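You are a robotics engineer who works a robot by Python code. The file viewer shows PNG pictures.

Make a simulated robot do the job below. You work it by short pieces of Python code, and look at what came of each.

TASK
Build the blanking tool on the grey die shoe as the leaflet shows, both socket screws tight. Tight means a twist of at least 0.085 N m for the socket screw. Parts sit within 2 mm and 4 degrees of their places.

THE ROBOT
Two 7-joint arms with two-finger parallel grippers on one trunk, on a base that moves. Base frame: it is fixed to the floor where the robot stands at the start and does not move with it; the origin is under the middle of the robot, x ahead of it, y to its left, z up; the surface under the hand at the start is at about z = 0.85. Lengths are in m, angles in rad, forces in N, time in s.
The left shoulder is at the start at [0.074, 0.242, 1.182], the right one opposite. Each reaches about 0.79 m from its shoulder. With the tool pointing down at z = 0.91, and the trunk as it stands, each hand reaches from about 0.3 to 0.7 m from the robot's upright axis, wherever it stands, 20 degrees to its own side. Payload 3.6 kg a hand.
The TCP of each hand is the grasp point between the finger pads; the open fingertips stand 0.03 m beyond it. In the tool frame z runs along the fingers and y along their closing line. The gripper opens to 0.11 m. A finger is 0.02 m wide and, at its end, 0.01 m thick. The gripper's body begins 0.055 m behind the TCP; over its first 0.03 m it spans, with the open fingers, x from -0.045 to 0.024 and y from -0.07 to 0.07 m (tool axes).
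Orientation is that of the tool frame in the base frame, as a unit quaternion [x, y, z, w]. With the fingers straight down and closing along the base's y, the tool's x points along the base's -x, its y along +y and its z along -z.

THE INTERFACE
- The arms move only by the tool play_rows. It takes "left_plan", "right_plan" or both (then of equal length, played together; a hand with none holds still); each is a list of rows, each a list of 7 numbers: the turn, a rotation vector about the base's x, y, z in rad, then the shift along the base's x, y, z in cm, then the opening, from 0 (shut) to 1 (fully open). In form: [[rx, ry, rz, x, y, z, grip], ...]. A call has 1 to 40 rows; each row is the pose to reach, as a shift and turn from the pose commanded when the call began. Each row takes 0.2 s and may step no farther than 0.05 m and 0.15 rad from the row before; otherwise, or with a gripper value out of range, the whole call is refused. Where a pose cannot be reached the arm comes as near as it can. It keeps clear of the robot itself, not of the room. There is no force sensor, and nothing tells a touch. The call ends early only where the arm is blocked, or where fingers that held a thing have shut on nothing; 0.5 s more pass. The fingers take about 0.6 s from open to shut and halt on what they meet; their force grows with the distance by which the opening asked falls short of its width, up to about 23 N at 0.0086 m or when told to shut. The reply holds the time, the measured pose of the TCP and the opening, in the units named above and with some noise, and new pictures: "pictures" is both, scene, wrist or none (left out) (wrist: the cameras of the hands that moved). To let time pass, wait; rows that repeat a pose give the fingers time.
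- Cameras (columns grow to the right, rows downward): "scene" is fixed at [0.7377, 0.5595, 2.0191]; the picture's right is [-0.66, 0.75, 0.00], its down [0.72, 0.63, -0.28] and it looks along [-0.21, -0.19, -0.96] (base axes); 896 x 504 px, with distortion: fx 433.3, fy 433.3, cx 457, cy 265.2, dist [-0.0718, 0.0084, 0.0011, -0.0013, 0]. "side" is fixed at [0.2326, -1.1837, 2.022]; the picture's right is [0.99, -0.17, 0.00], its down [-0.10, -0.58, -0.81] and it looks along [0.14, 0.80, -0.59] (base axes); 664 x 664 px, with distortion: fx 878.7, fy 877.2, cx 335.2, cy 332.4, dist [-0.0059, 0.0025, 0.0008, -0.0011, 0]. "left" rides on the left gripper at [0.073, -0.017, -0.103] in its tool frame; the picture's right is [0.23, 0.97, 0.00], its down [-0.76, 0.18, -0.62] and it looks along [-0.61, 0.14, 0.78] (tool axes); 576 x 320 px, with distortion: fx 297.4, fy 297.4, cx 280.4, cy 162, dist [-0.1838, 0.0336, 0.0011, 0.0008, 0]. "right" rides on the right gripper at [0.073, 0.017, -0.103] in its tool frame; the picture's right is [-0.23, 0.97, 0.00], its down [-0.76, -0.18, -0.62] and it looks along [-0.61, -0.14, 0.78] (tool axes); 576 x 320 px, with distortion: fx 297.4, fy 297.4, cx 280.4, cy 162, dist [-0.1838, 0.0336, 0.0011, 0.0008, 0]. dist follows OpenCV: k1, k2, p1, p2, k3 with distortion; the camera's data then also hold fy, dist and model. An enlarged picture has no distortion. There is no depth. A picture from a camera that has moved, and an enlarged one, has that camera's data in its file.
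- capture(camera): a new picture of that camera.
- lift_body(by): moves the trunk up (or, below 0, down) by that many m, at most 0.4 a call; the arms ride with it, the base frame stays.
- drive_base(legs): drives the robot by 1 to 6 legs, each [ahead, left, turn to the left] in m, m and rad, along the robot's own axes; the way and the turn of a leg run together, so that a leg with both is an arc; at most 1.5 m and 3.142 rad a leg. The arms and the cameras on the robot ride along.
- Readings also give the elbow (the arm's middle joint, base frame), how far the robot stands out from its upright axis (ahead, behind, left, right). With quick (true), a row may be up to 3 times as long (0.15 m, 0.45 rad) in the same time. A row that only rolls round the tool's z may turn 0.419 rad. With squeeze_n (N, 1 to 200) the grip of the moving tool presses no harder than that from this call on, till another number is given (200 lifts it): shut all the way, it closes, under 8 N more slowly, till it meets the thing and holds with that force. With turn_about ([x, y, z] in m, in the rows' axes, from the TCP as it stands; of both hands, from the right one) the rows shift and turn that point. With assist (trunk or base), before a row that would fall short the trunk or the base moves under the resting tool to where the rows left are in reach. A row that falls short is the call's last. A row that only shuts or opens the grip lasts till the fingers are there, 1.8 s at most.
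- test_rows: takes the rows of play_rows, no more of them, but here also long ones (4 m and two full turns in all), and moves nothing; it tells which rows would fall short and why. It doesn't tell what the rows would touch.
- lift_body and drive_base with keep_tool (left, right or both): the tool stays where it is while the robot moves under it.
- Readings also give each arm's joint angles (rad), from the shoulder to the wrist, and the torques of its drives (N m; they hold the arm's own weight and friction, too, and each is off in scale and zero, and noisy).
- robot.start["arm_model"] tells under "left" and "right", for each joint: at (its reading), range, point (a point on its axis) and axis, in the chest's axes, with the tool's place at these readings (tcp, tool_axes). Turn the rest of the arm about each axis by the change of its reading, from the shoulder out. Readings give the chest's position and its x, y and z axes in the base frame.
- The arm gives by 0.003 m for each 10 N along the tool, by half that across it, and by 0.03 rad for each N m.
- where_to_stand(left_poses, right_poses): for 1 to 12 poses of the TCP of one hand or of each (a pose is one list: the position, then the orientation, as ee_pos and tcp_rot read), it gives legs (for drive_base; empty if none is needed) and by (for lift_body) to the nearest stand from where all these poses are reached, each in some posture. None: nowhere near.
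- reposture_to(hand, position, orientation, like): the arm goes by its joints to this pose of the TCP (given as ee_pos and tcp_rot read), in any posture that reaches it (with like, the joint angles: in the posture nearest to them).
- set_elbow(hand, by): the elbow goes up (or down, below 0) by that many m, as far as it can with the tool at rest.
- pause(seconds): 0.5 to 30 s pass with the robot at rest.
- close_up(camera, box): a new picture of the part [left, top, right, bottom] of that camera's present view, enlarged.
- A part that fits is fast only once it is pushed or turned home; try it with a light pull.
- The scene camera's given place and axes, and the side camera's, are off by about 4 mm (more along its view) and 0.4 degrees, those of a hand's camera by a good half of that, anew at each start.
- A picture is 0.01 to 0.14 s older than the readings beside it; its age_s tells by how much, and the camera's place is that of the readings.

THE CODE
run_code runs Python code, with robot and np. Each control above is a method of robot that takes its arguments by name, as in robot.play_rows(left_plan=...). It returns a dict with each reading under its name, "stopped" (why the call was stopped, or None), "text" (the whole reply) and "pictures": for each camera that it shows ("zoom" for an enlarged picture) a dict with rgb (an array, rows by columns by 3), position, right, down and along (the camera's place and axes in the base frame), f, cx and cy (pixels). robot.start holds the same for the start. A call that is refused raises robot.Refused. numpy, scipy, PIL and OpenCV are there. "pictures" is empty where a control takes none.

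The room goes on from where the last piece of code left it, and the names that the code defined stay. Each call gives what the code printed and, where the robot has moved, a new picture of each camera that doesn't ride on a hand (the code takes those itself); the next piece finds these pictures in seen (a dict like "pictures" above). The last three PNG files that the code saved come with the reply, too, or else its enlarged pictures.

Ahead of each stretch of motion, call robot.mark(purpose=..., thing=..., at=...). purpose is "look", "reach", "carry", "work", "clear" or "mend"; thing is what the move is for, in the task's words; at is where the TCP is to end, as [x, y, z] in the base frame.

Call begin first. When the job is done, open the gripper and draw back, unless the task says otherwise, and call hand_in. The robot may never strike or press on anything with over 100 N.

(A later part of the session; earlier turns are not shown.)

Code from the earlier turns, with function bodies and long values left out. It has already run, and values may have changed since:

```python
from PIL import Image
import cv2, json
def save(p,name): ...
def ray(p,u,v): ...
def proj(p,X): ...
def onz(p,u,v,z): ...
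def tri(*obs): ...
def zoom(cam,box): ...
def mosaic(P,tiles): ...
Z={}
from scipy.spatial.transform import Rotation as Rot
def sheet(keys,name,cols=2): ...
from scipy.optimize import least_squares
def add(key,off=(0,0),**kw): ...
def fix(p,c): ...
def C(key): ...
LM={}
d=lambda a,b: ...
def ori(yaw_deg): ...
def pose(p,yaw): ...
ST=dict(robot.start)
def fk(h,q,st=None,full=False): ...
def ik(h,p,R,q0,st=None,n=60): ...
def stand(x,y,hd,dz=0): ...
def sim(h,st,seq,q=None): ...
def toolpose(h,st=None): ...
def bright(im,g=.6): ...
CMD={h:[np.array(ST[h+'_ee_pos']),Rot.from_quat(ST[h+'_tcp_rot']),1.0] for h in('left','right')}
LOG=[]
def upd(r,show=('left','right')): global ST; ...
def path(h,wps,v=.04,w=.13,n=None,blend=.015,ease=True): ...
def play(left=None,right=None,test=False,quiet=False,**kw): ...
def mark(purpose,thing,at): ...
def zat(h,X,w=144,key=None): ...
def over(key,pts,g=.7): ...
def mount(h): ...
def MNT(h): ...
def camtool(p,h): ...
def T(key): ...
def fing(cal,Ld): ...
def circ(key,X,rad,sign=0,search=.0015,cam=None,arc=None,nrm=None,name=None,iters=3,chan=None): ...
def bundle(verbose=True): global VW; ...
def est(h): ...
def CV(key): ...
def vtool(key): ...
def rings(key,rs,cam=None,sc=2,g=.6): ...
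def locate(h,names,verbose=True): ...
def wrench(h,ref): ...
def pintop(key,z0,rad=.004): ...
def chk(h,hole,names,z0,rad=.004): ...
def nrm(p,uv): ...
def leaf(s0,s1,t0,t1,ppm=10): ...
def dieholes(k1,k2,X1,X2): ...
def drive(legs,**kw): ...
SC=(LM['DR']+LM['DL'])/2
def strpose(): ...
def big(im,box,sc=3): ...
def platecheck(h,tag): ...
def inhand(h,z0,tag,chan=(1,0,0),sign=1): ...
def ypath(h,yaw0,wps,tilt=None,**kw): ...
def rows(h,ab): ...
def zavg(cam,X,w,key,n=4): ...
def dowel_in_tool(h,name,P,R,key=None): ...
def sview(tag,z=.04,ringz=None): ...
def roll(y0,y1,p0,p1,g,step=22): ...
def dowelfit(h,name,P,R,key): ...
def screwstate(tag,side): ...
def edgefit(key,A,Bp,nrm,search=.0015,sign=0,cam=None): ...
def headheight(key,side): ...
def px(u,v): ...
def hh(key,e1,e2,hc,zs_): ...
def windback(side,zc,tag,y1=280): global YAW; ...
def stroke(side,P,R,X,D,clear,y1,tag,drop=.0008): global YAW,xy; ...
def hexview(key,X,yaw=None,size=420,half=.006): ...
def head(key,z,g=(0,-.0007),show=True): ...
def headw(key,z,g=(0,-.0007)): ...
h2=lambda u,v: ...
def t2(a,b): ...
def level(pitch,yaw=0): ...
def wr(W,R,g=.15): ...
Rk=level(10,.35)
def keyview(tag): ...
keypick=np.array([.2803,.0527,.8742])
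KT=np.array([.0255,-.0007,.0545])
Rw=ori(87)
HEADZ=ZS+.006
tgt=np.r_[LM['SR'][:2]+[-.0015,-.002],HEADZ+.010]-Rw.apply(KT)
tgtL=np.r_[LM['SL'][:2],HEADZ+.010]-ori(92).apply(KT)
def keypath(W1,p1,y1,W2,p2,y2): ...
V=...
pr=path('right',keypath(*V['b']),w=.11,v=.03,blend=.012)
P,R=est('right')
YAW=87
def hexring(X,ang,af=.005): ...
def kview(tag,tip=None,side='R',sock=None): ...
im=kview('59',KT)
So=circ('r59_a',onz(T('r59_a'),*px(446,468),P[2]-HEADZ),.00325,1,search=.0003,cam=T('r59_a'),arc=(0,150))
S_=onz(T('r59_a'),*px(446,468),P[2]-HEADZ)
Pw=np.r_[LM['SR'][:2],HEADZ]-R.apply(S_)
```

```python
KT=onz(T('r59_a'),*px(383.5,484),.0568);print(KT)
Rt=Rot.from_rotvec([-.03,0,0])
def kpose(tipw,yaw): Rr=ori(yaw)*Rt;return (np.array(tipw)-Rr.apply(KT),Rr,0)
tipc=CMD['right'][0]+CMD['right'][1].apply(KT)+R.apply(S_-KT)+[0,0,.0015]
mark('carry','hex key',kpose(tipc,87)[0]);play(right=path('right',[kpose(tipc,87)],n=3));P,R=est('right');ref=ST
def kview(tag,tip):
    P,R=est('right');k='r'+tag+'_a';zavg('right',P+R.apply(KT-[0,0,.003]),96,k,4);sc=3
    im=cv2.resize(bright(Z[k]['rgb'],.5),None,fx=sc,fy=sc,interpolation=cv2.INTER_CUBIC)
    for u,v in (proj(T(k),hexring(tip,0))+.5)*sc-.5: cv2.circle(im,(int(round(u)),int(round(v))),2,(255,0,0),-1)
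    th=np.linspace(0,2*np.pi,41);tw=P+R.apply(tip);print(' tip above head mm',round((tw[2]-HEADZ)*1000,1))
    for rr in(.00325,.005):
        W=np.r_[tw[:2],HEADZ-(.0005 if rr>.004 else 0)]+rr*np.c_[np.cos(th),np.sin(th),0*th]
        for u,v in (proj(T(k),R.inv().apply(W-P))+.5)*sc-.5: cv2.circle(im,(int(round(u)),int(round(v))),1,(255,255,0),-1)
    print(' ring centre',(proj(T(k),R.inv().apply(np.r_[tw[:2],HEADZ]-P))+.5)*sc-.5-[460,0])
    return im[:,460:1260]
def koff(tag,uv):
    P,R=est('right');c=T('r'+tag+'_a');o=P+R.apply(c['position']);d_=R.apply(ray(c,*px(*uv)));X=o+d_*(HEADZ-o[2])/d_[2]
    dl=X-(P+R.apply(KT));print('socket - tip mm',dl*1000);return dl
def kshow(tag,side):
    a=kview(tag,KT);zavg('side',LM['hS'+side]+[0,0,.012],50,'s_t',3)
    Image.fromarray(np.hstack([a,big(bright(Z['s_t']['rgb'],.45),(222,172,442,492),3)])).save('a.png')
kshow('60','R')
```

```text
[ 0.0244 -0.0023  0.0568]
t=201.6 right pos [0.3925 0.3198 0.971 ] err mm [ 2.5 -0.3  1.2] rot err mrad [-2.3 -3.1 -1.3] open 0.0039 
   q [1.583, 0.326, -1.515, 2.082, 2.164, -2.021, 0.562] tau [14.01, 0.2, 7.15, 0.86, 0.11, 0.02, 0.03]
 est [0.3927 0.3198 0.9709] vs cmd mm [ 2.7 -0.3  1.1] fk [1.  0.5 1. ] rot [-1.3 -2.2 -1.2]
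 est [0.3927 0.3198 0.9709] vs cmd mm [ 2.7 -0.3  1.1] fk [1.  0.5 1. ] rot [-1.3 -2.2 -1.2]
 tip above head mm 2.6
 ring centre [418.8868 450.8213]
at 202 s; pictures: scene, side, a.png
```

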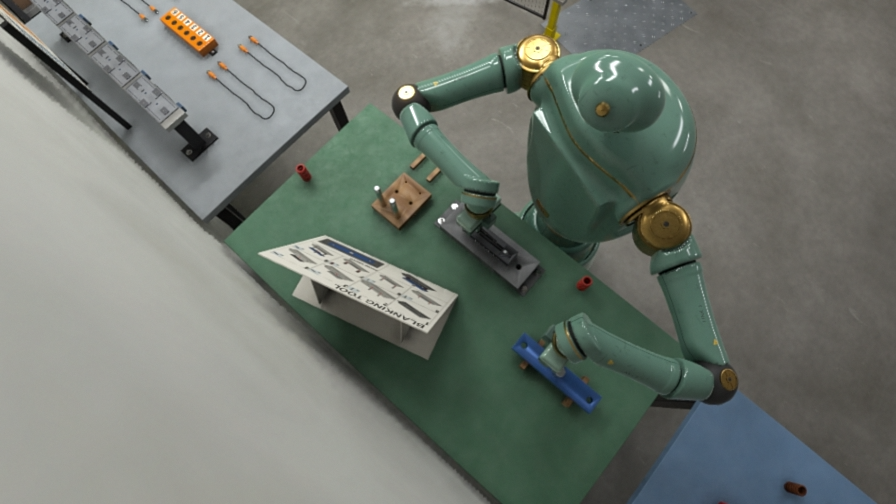

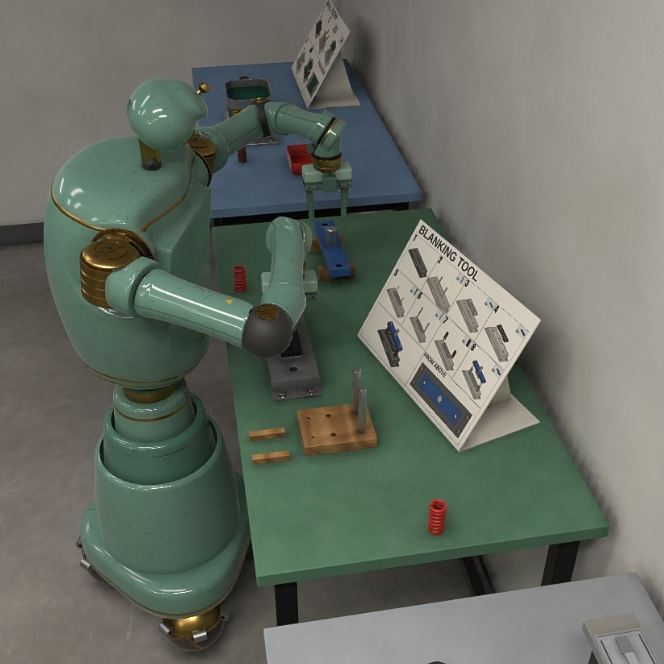

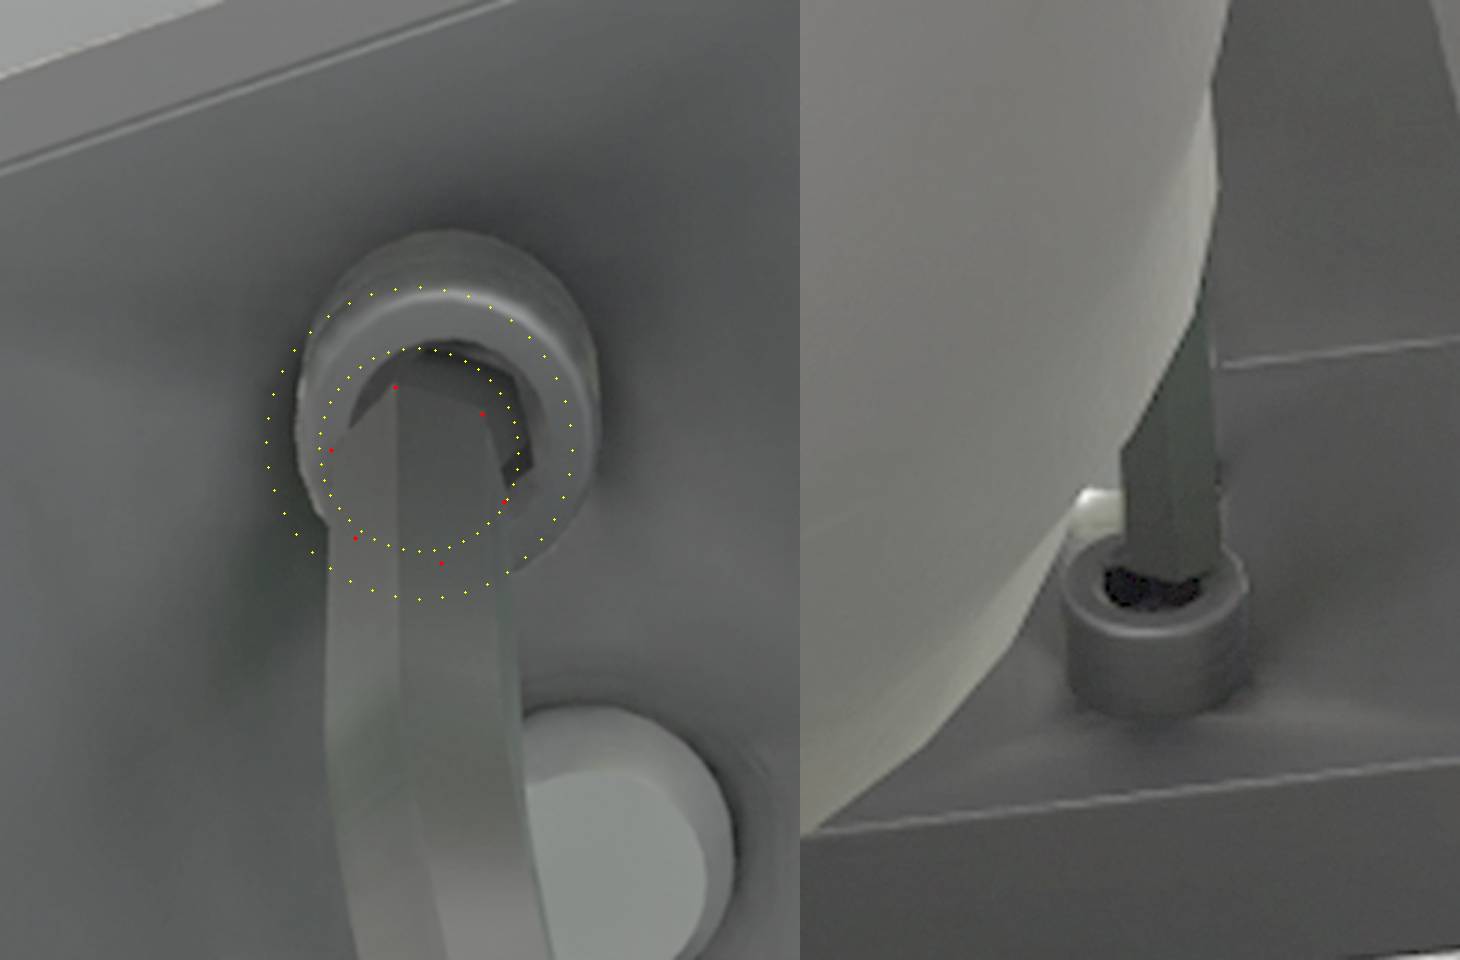

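```python
dl=koff('60',(445,440));tipc=tipc+np.r_[dl[:2],-.0015]
mark('carry','hex key',kpose(tipc,87)[0]);play(right=[kpose(tipc,87)]);kshow('61','R')
```

```text
est [0.3927 0.3198 0.9709] vs cmd mm [ 2.7 -0.3  1.1] fk [1.  0.5 1. ] rot [-1.3 -2.2 -1.2]
socket - tip mm [-0.9217 -0.0856 -2.5594]
t=202.0 right pos [0.3906 0.3202 0.9689] err mm [1.5 0.1 0.6] rot err mrad [-2.3 -3.1 -1.3] open 0.0039 
   q [1.581, 0.328, -1.517, 2.086, 2.159, -2.019, 0.564] tau [13.87, 0.2, 7.08, 0.41, 0.12, 0.05, 0.0]
 est [0.3906 0.3201 0.9689] vs cmd mm [1.5 0.1 0.6] fk [1.2 0.3 1.4] rot [-1.4 -2.5 -0.8]
 tip above head mm 0.6
 ring centre [418.1764 470.4767]
at 202 s; pictures: scene, side, a.png
```

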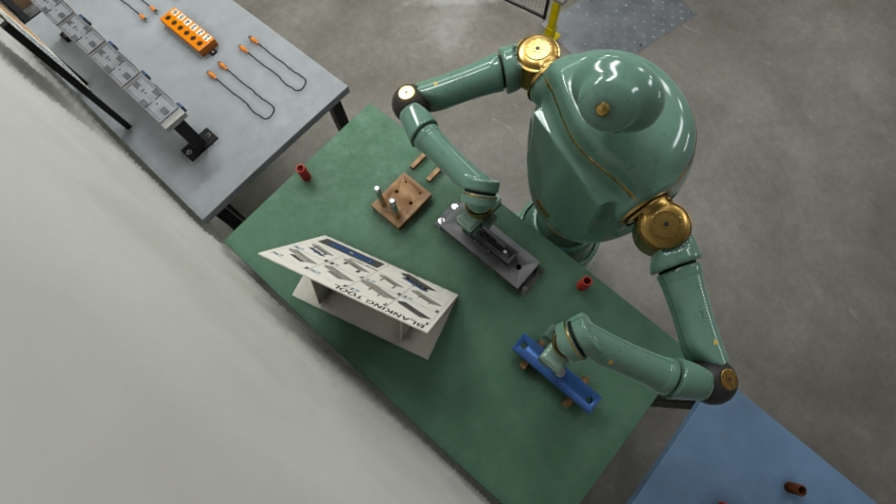

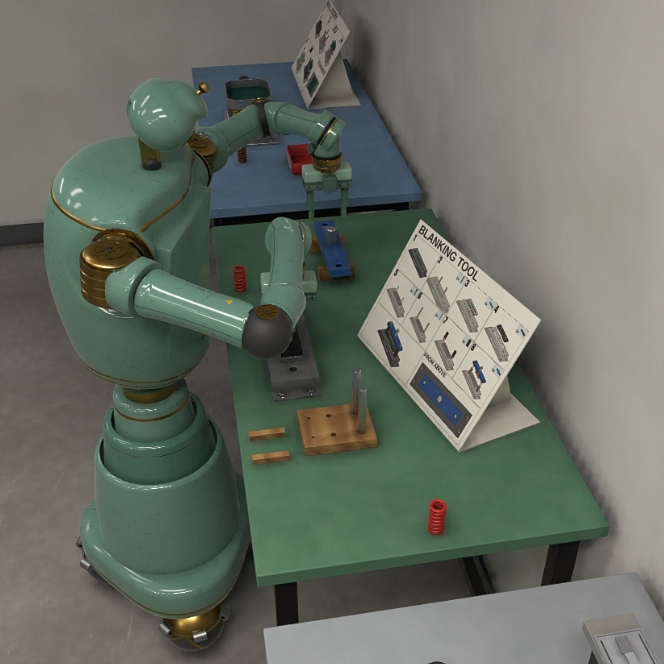

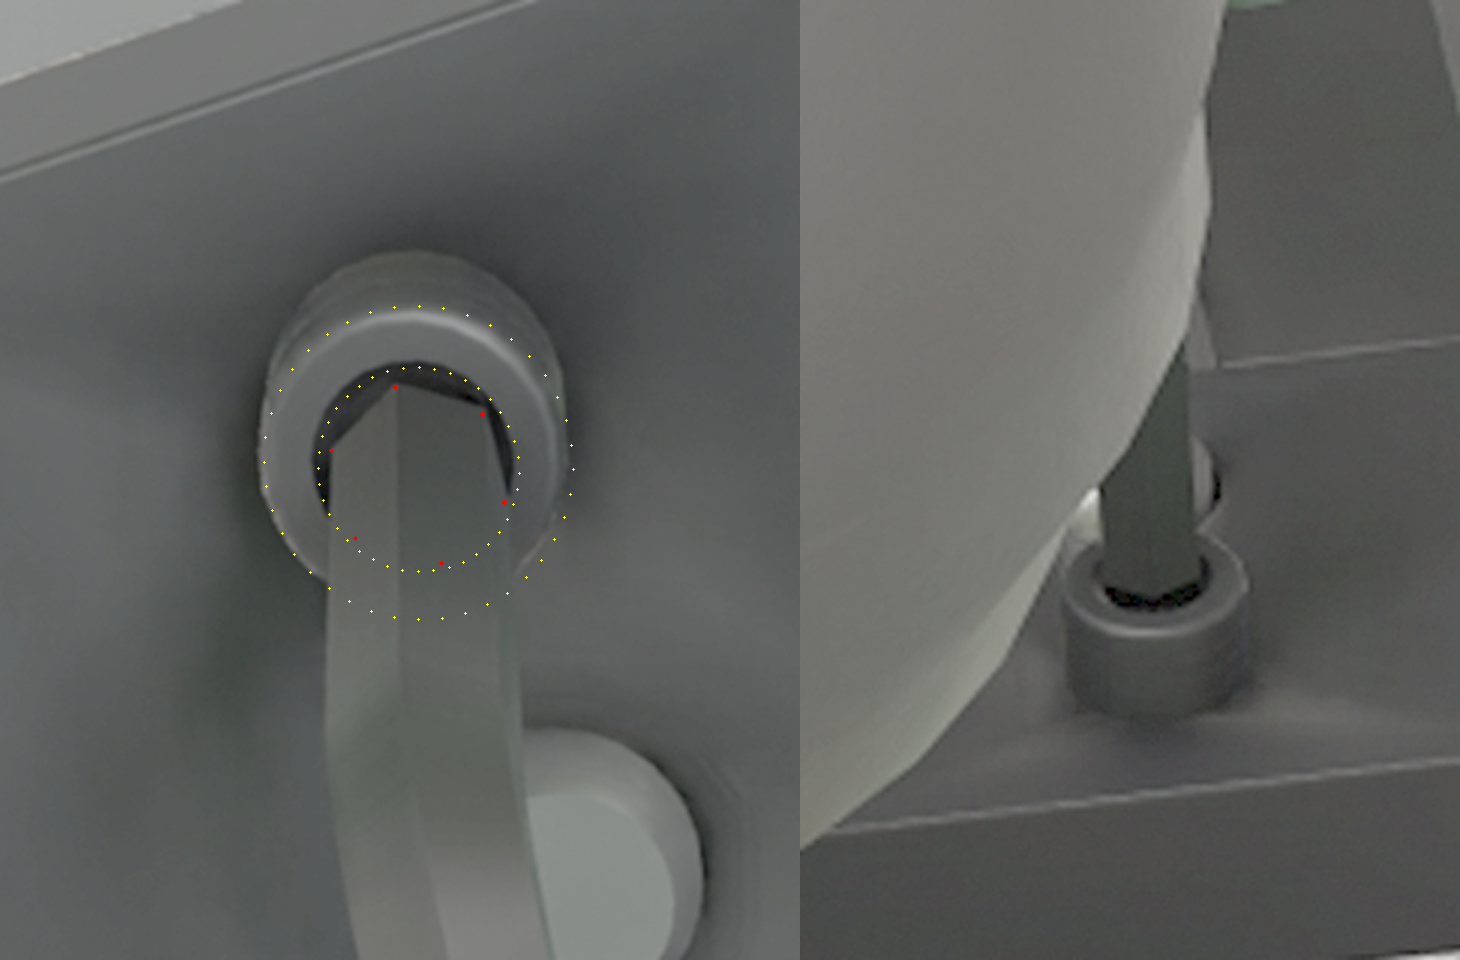

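```python
t0=tipc.copy();tipc=tipc+[.0001,-.0001,-.004]
mark('work','hex key',kpose(tipc,87)[0]);play(right=[kpose(t0+(tipc-t0)*s,87) for s in(.3,.65,1)]);wrench('right',ref);kshow('62','R')
```

```text
t=202.9 right pos [0.391  0.3201 0.9662] err mm [1.8 0.1 1.9] rot err mrad [-0.9 -1.7 -1.4] open 0.0039 
   q [1.573, 0.332, -1.518, 2.086, 2.15, -2.018, 0.56] tau [13.72, 0.94, 6.42, 1.1, 0.23, -0.14, -0.01]
 force exerted ~ [-1.2 -2.  -0.9]
 est [0.3909 0.3203 0.966 ] vs cmd mm [1.7 0.4 1.8] fk [ 1.5 -0.5  2.7] rot [-0.9 -2.5 -0.8]
 tip above head mm -2.3
 ring centre [433.5427 508.5103]
at 203 s; pictures: scene, side, a.png
```

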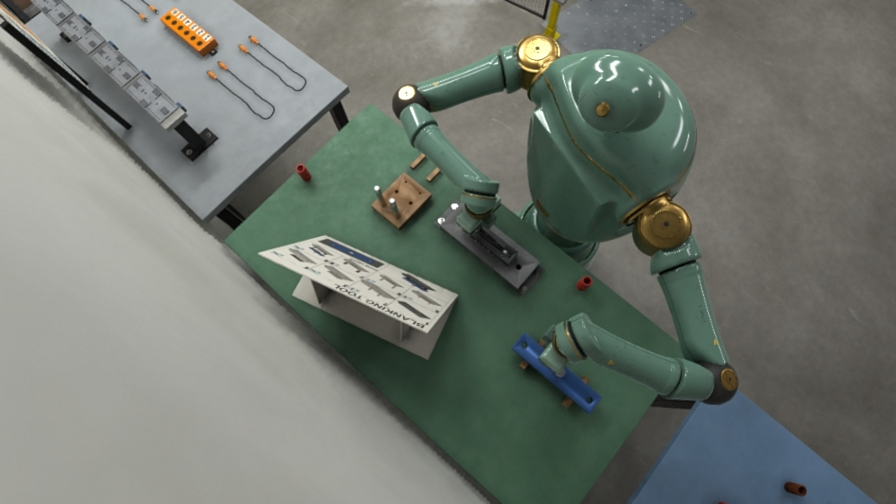

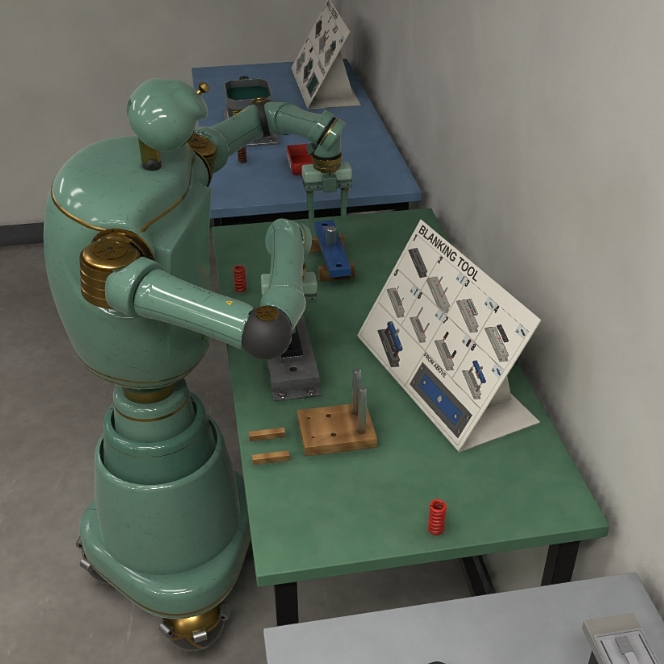

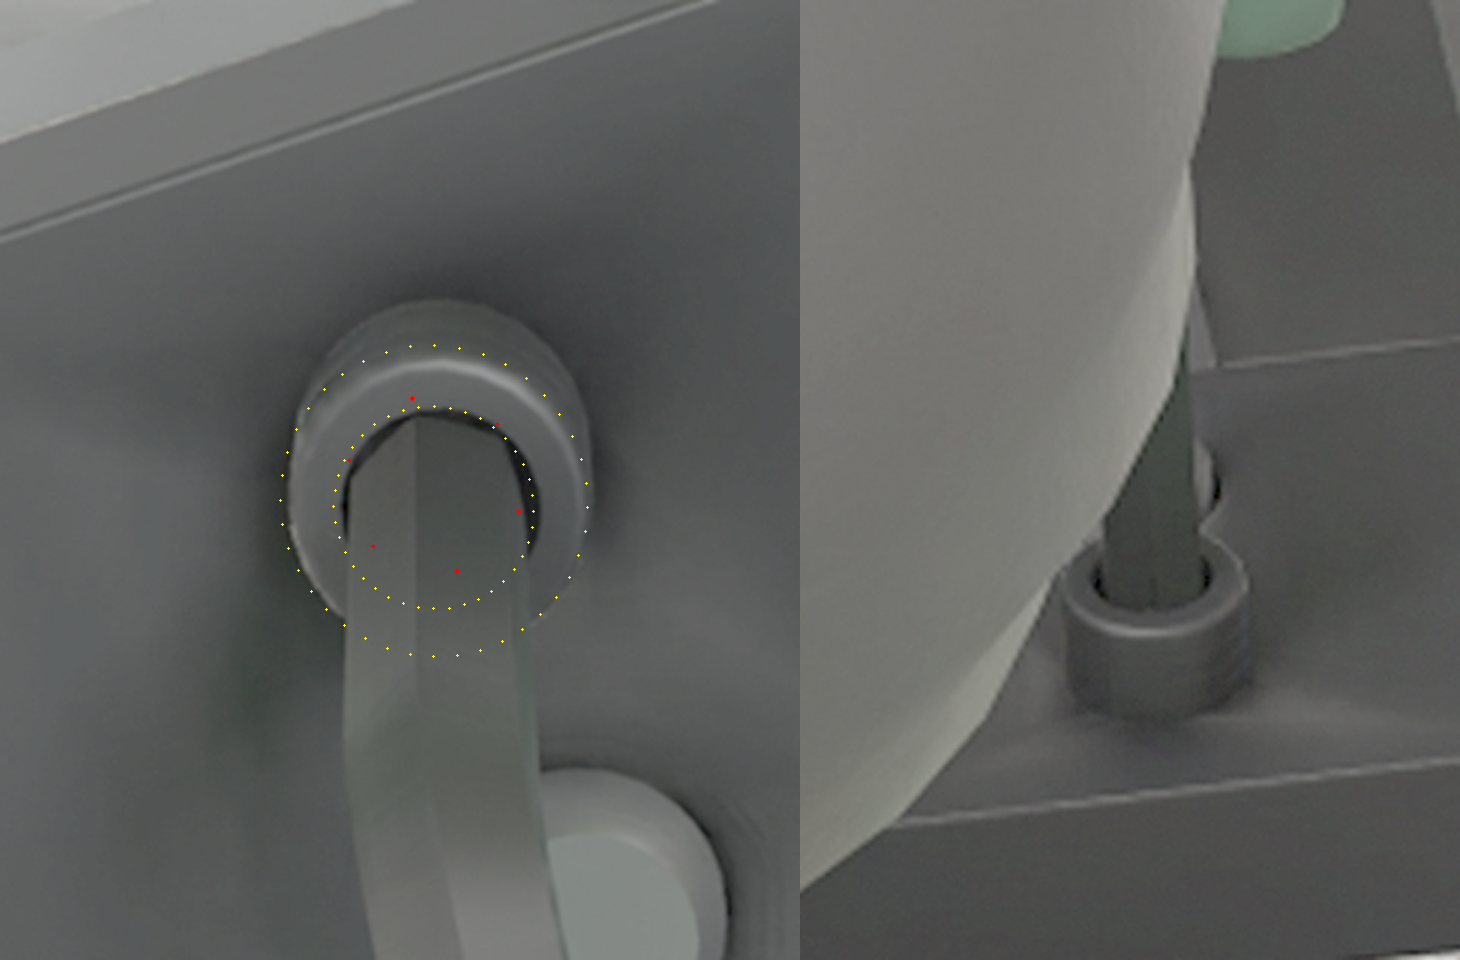

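```python
t7=[l['right_joint torques'][6] for l in LOG];print('joint 7 so far',np.mean(t7),np.std(t7))
def kturn(y1,dz=0,n=3):
    global YAW,tipc
    t0=tipc.copy();bias=np.array([0,.0007,0])
    tipc=tipc+[0,0,dz]+ori(YAW).apply(bias)-ori(y1).apply(bias)
    mark('work','socket screw',kpose(tipc,y1)[0]);play(right=[kpose(t0+(tipc-t0)*s,YAW+(y1-YAW)*s) for s in np.arange(1,n+1)/n]);YAW=y1
    F=wrench('right',ref);P,R=toolpose('right')
    print(' twist on screw ~',round(ST['right_joint torques'][6]-.03+np.cross(R.apply(KT),F)[2],3))
kturn(75,-.0008);kshow('63','R')
```

```text
joint 7 so far 0.021666666666666667 0.03484090826727812
t=203.9 right pos [0.3957 0.3197 0.9662] err mm [1.5 0.6 2.7] rot err mrad [-1.5 -4.2 10.8] open 0.004 
   q [1.602, 0.33, -1.546, 2.068, 2.135, -1.965, 0.716] tau [14.04, -1.3, 6.9, 0.19, 0.19, 0.71, 0.34]
 force exerted ~ [ 0.9  4.5 -1.5]
 twist on screw ~ 0.308
 est [0.3955 0.3197 0.9659] vs cmd mm [1.3 0.6 2.4] fk [1.2 0.6 3. ] rot [-1.4 -4.6 10.9]
 tip above head mm -2.5
 ring centre [433.9857 501.2204]
at 204 s; pictures: scene, side, a.png
```

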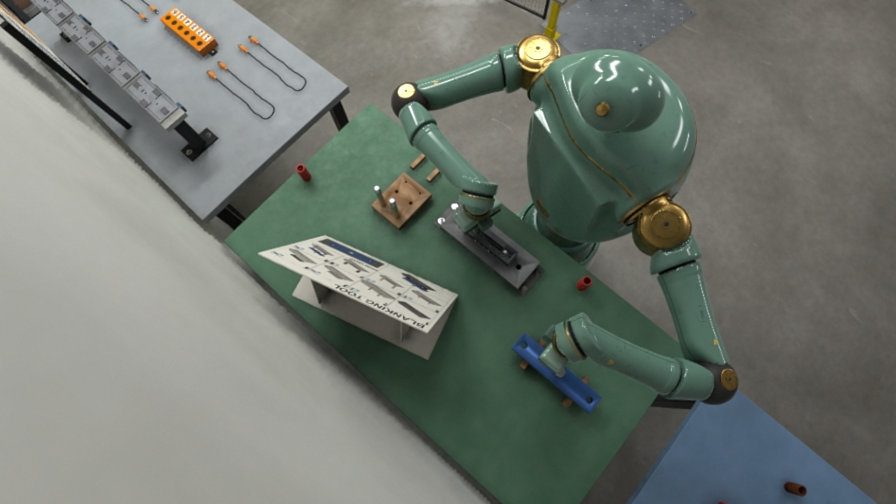

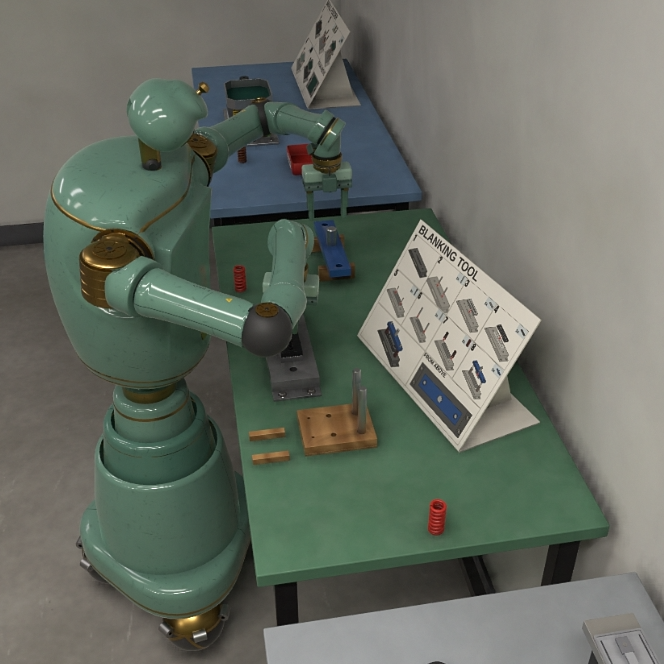

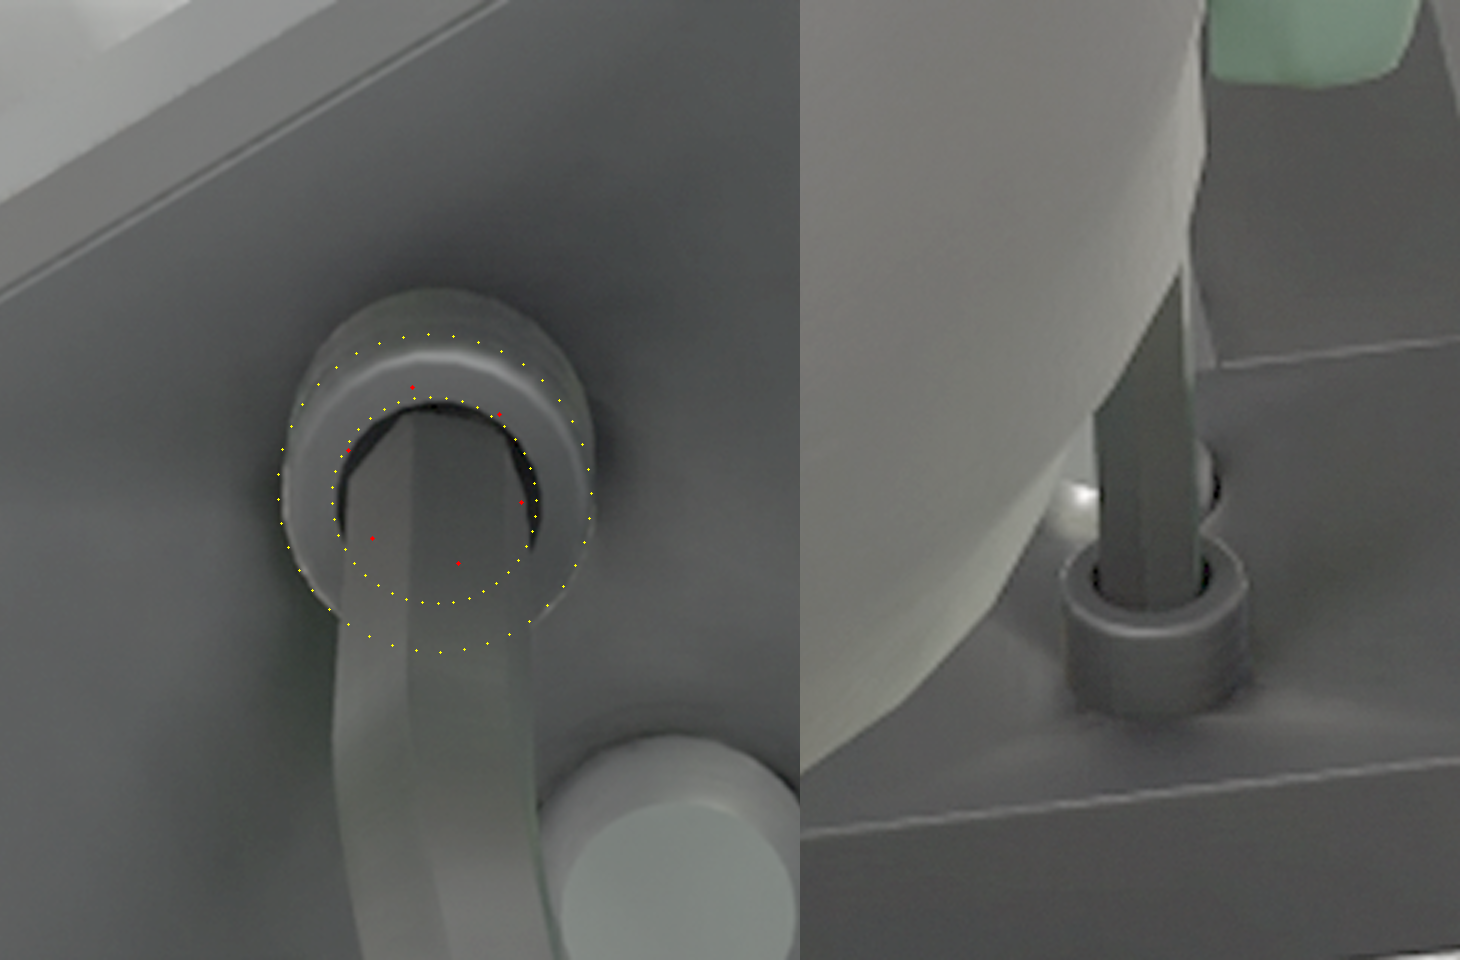

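```python
t0=tipc.copy();tipc=t0+(LM['SL']-LM['SR'])+[0,0,.0065]
mark('carry','hex key',kpose(tipc,92)[0])
pr=[kpose(t0+[0,0,.001],77),kpose(t0+[0,0,.004],77),kpose(t0+[0,0,.009],77)]
sv=list(CMD['right']);CMD['right']=list(pr[-1]);pr+=path('right',[kpose(t0+[0,0,.024],78),kpose(tipc+[0,0,.018],92),kpose(tipc,92)],v=.025,blend=.007);CMD['right']=sv
play(right=pr);YAW=92;ref=ST;kshow('64','L')
```

```text
t=206.6 right pos [0.3889 0.4583 0.9725] err mm [2.6 0.5 2.5] rot err mrad [ 2.  -3.1  1.8] open 0.0 
   q [1.611, -0.117, -1.552, 1.819, 2.159, -1.995, 0.644] tau [12.74, -0.09, 7.54, 0.76, 0.05, 0.12, -0.02]
 est [0.3892 0.4586 0.9731] vs cmd mm [2.9 0.8 3.1] fk [1.4 0.7 3. ] rot [ 1.  -3.5  0.8]
 tip above head mm 4.8
 ring centre [418.8685 446.8321]
at 207 s; pictures: scene, side, a.png
```

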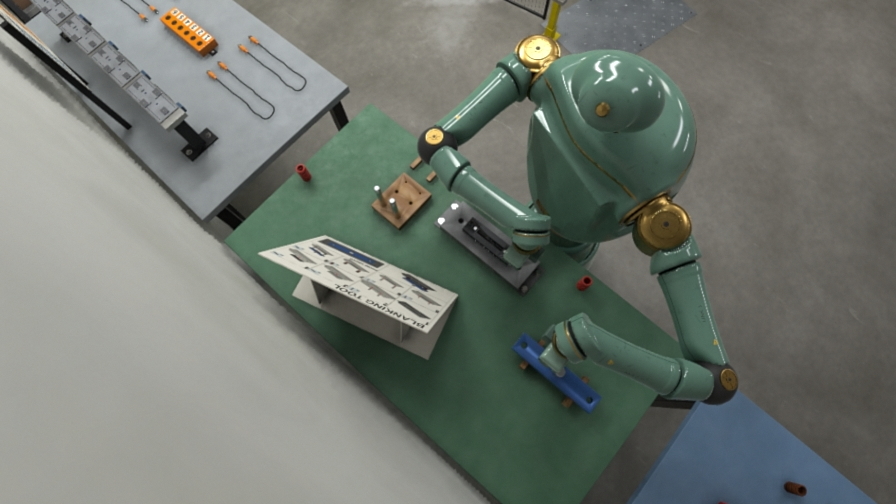

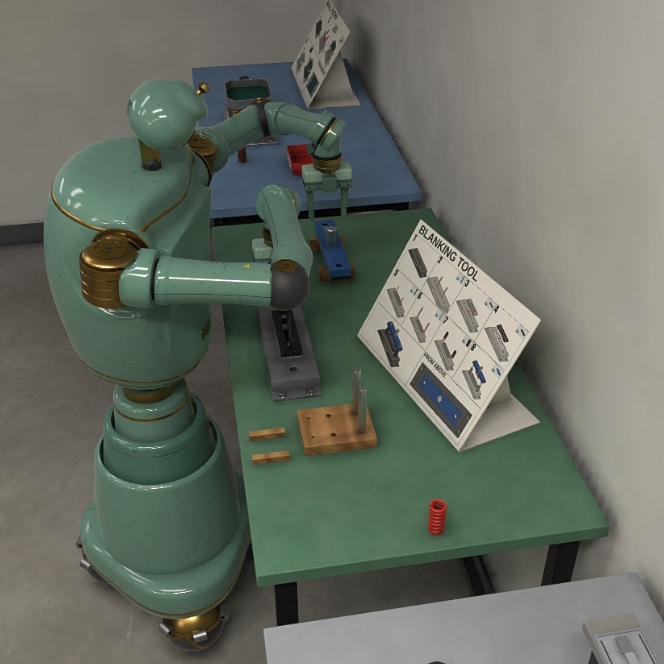

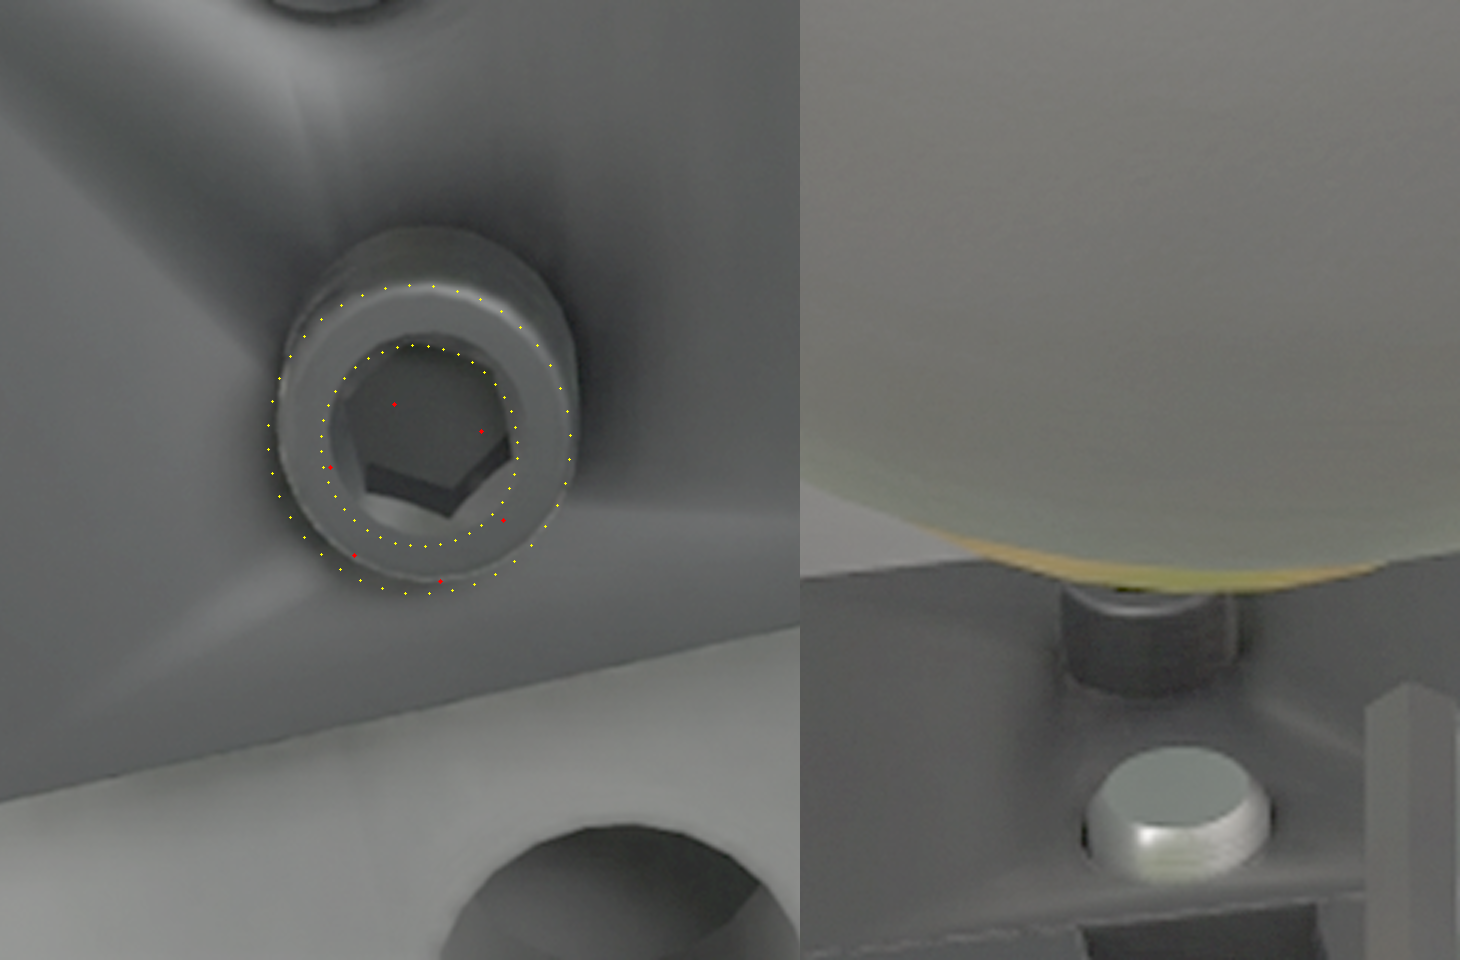

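```python
zavg('side',SC+[0,-.03,.04],70,'s_k',4);zavg('scene',SC+[0,-.03,.04],80,'c_k',4)
Image.fromarray(cv2.resize(bright(Z['s_k']['rgb'],.5),None,fx=2,fy=2,interpolation=cv2.INTER_CUBIC)).save('a.png');Image.fromarray(cv2.resize(bright(Z['c_k']['rgb'],.5),None,fx=2,fy=2,interpolation=cv2.INTER_CUBIC)).save('b.png')
```

```text
at 207 s; pictures: a.png, b.png
```

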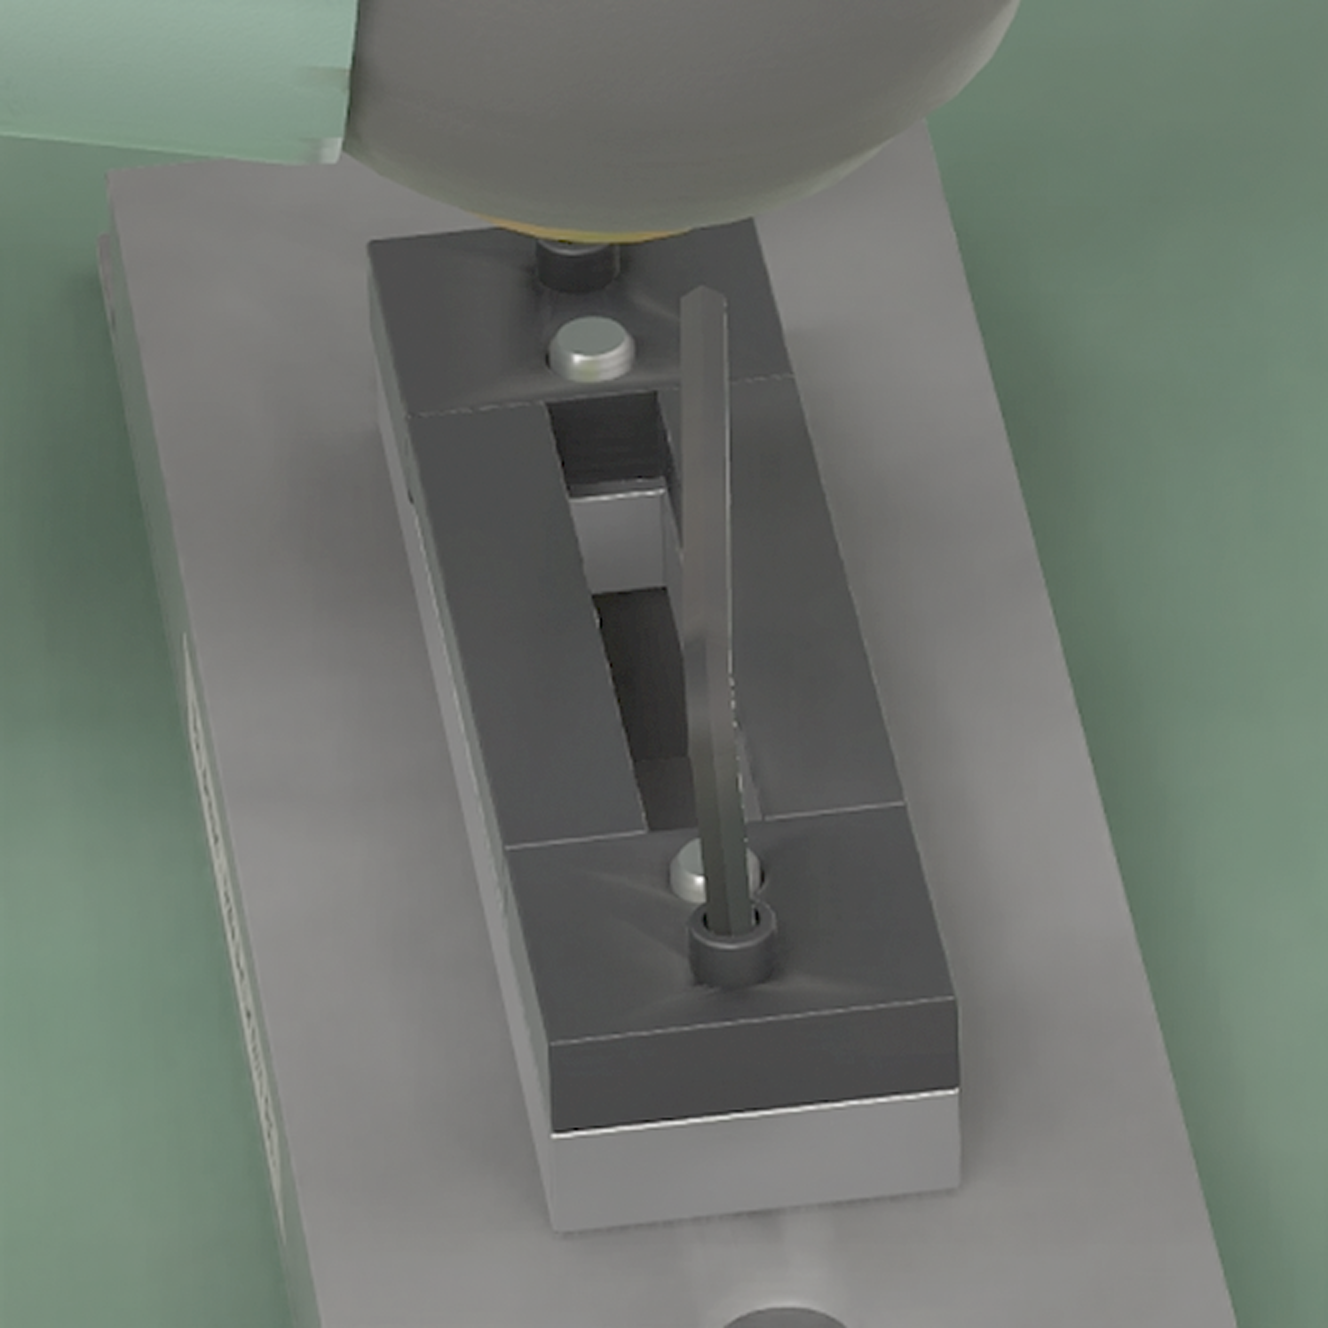

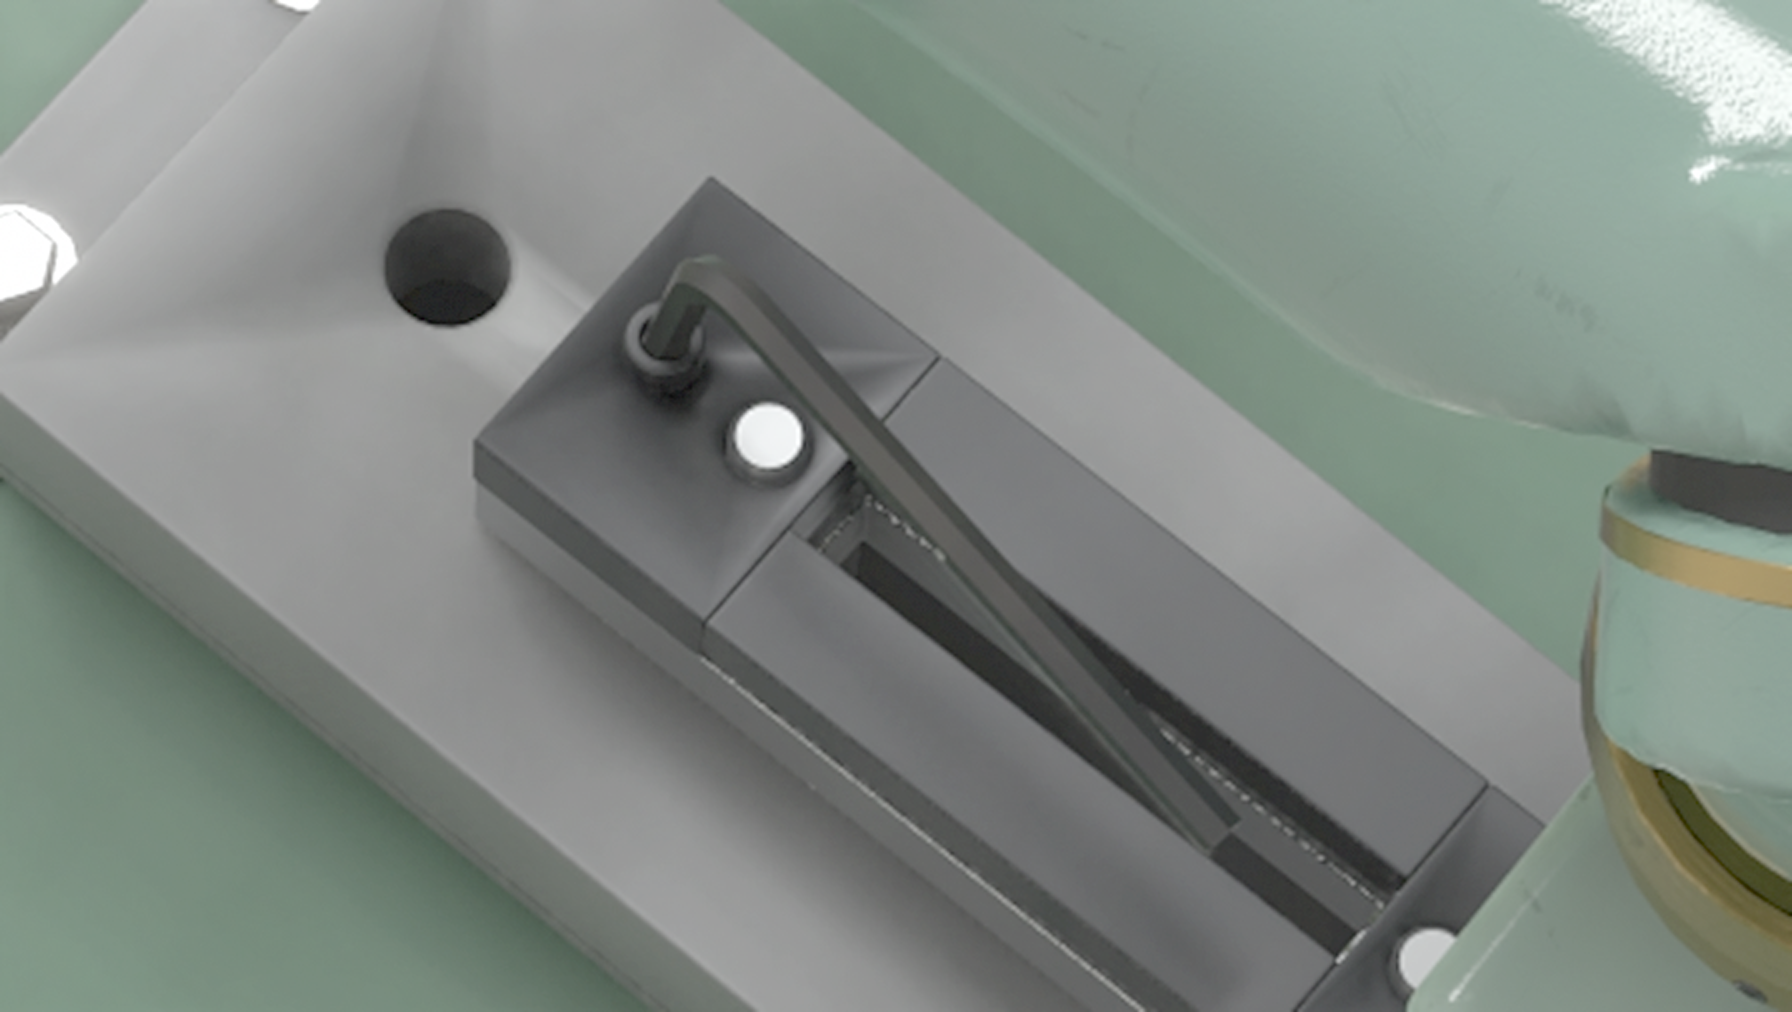

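```python
tipL,e=tri((C('s_k'),*h2(703,287)),(C('c_k'),*h2(1229,833)));print(tipL,e)
sock=np.r_[LM['SR'][:2],HEADZ-.0018]
def kR(x): return ori(x[0])*Rot.from_rotvec([x[2],x[1],0])
LS=.0335-.0017+.0029
def ridge(x,s): return sock+kR(x).apply([-s,0,-LS])
def pl_(cam,A,B,uv):
    a,b=proj(cam,[A,B]);t=(b-a)/np.linalg.norm(b-a);w=np.array(h2(*uv))-a;return t[0]*w[1]-t[1]*w[0]
def f(x):
    return np.r_[(ridge(x,x[3])-tipL)*4000,pl_(C('s_k'),ridge(x,0),ridge(x,.09),(708,640)),pl_(C('c_k'),ridge(x,0),ridge(x,.09),(775,338))]
s=least_squares(f,[80,0,0,.092]);KX=s.x;print(KX,s.fun,ridge(KX,.02))
P,R=est('right');SLcmd=tipc+koff('64',(424,433));print('socket L in command frame',SLcmd)
```

```text
[0.4001 0.39   0.9312] [0.15 0.15]
[83.5355  0.1396  0.0361  0.0922] [ 0.1351 -0.0241 -0.0599 -1.2859  1.5796] [0.3919 0.3189 0.9413]
 est [0.3892 0.4586 0.9731] vs cmd mm [2.9 0.8 3.1] fk [1.4 0.7 3. ] rot [ 1.  -3.5  0.8]
 est [0.3892 0.4586 0.9731] vs cmd mm [2.9 0.8 3.1] fk [1.4 0.7 3. ] rot [ 1.  -3.5  0.8]
socket - tip mm [-0.2639 -0.4019 -4.7782]
socket L in command frame [0.3875 0.433  0.9084]
at 207 s; pictures: none, as the robot has not moved
```

```python
SRcmd=t0.copy();print(SRcmd)
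Rg=kR([KX[0],KX[1],0]);KT=np.array([.020,-.0007,.0535])
piv=np.r_[SRcmd[:2],HEADZ-.0018-.002]
g=piv-Rg.apply(KT-[0,0,.0017]);mark('mend','hex key',g)
play(right=path('right',[(CMD['right'][0]+[0,-.015,.022],None,.18),(g+[0,0,.028],Rg,.18),(g+[0,0,.016],None,.18)],v=.025,blend=.007));P,R=est('right')
def keyfit(tag,tip):
    P,R=toolpose('right');k='r'+tag+'_a';zavg('right',P+R.apply([.012,0,.035]),130,k,4);sc=3
    im=cv2.resize(bright(Z[k]['rgb'],.5),None,fx=sc,fy=sc,interpolation=cv2.INTER_CUBIC)
    pts=np.r_[hexring(tip,0),[tip+[.0029,0,-s] for s in np.arange(0,.026,.002)],[tip+[-s,0,-.0364] for s in np.arange(.008,.04,.002)]]
    for u,v in (proj(T(k),pts)+.5)*sc-.5: cv2.circle(im,(int(round(u)),int(round(v))),2,(255,0,0),-1)
    return im[:,460:1260]
tip_now=KT+R.inv().apply(g+[0,0,.002]-np.r_[CMD['right'][0][:2],P[2]])
Image.fromarray(keyfit('65',tip_now)).save('a.png')
```

```text
[0.3885 0.2954 0.9066]
t=209.0 right pos [0.3914 0.3238 0.9763] err mm [0.6 1.5 4.1] rot err mrad [-0.9 -3.5  1.1] open 0.0198 
   q [1.698, 0.232, -1.614, 2.047, 2.231, -2.068, 0.716] tau [14.31, -0.39, 6.74, 0.31, 0.16, -0.07, 0.04]
 est [0.3923 0.3234 0.9757] vs cmd mm [1.4 1.  3.5] fk [0.8 1.  3.3] rot [-1.2 -2.5  0.1]
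at 209 s; pictures: scene, side, a.png
```

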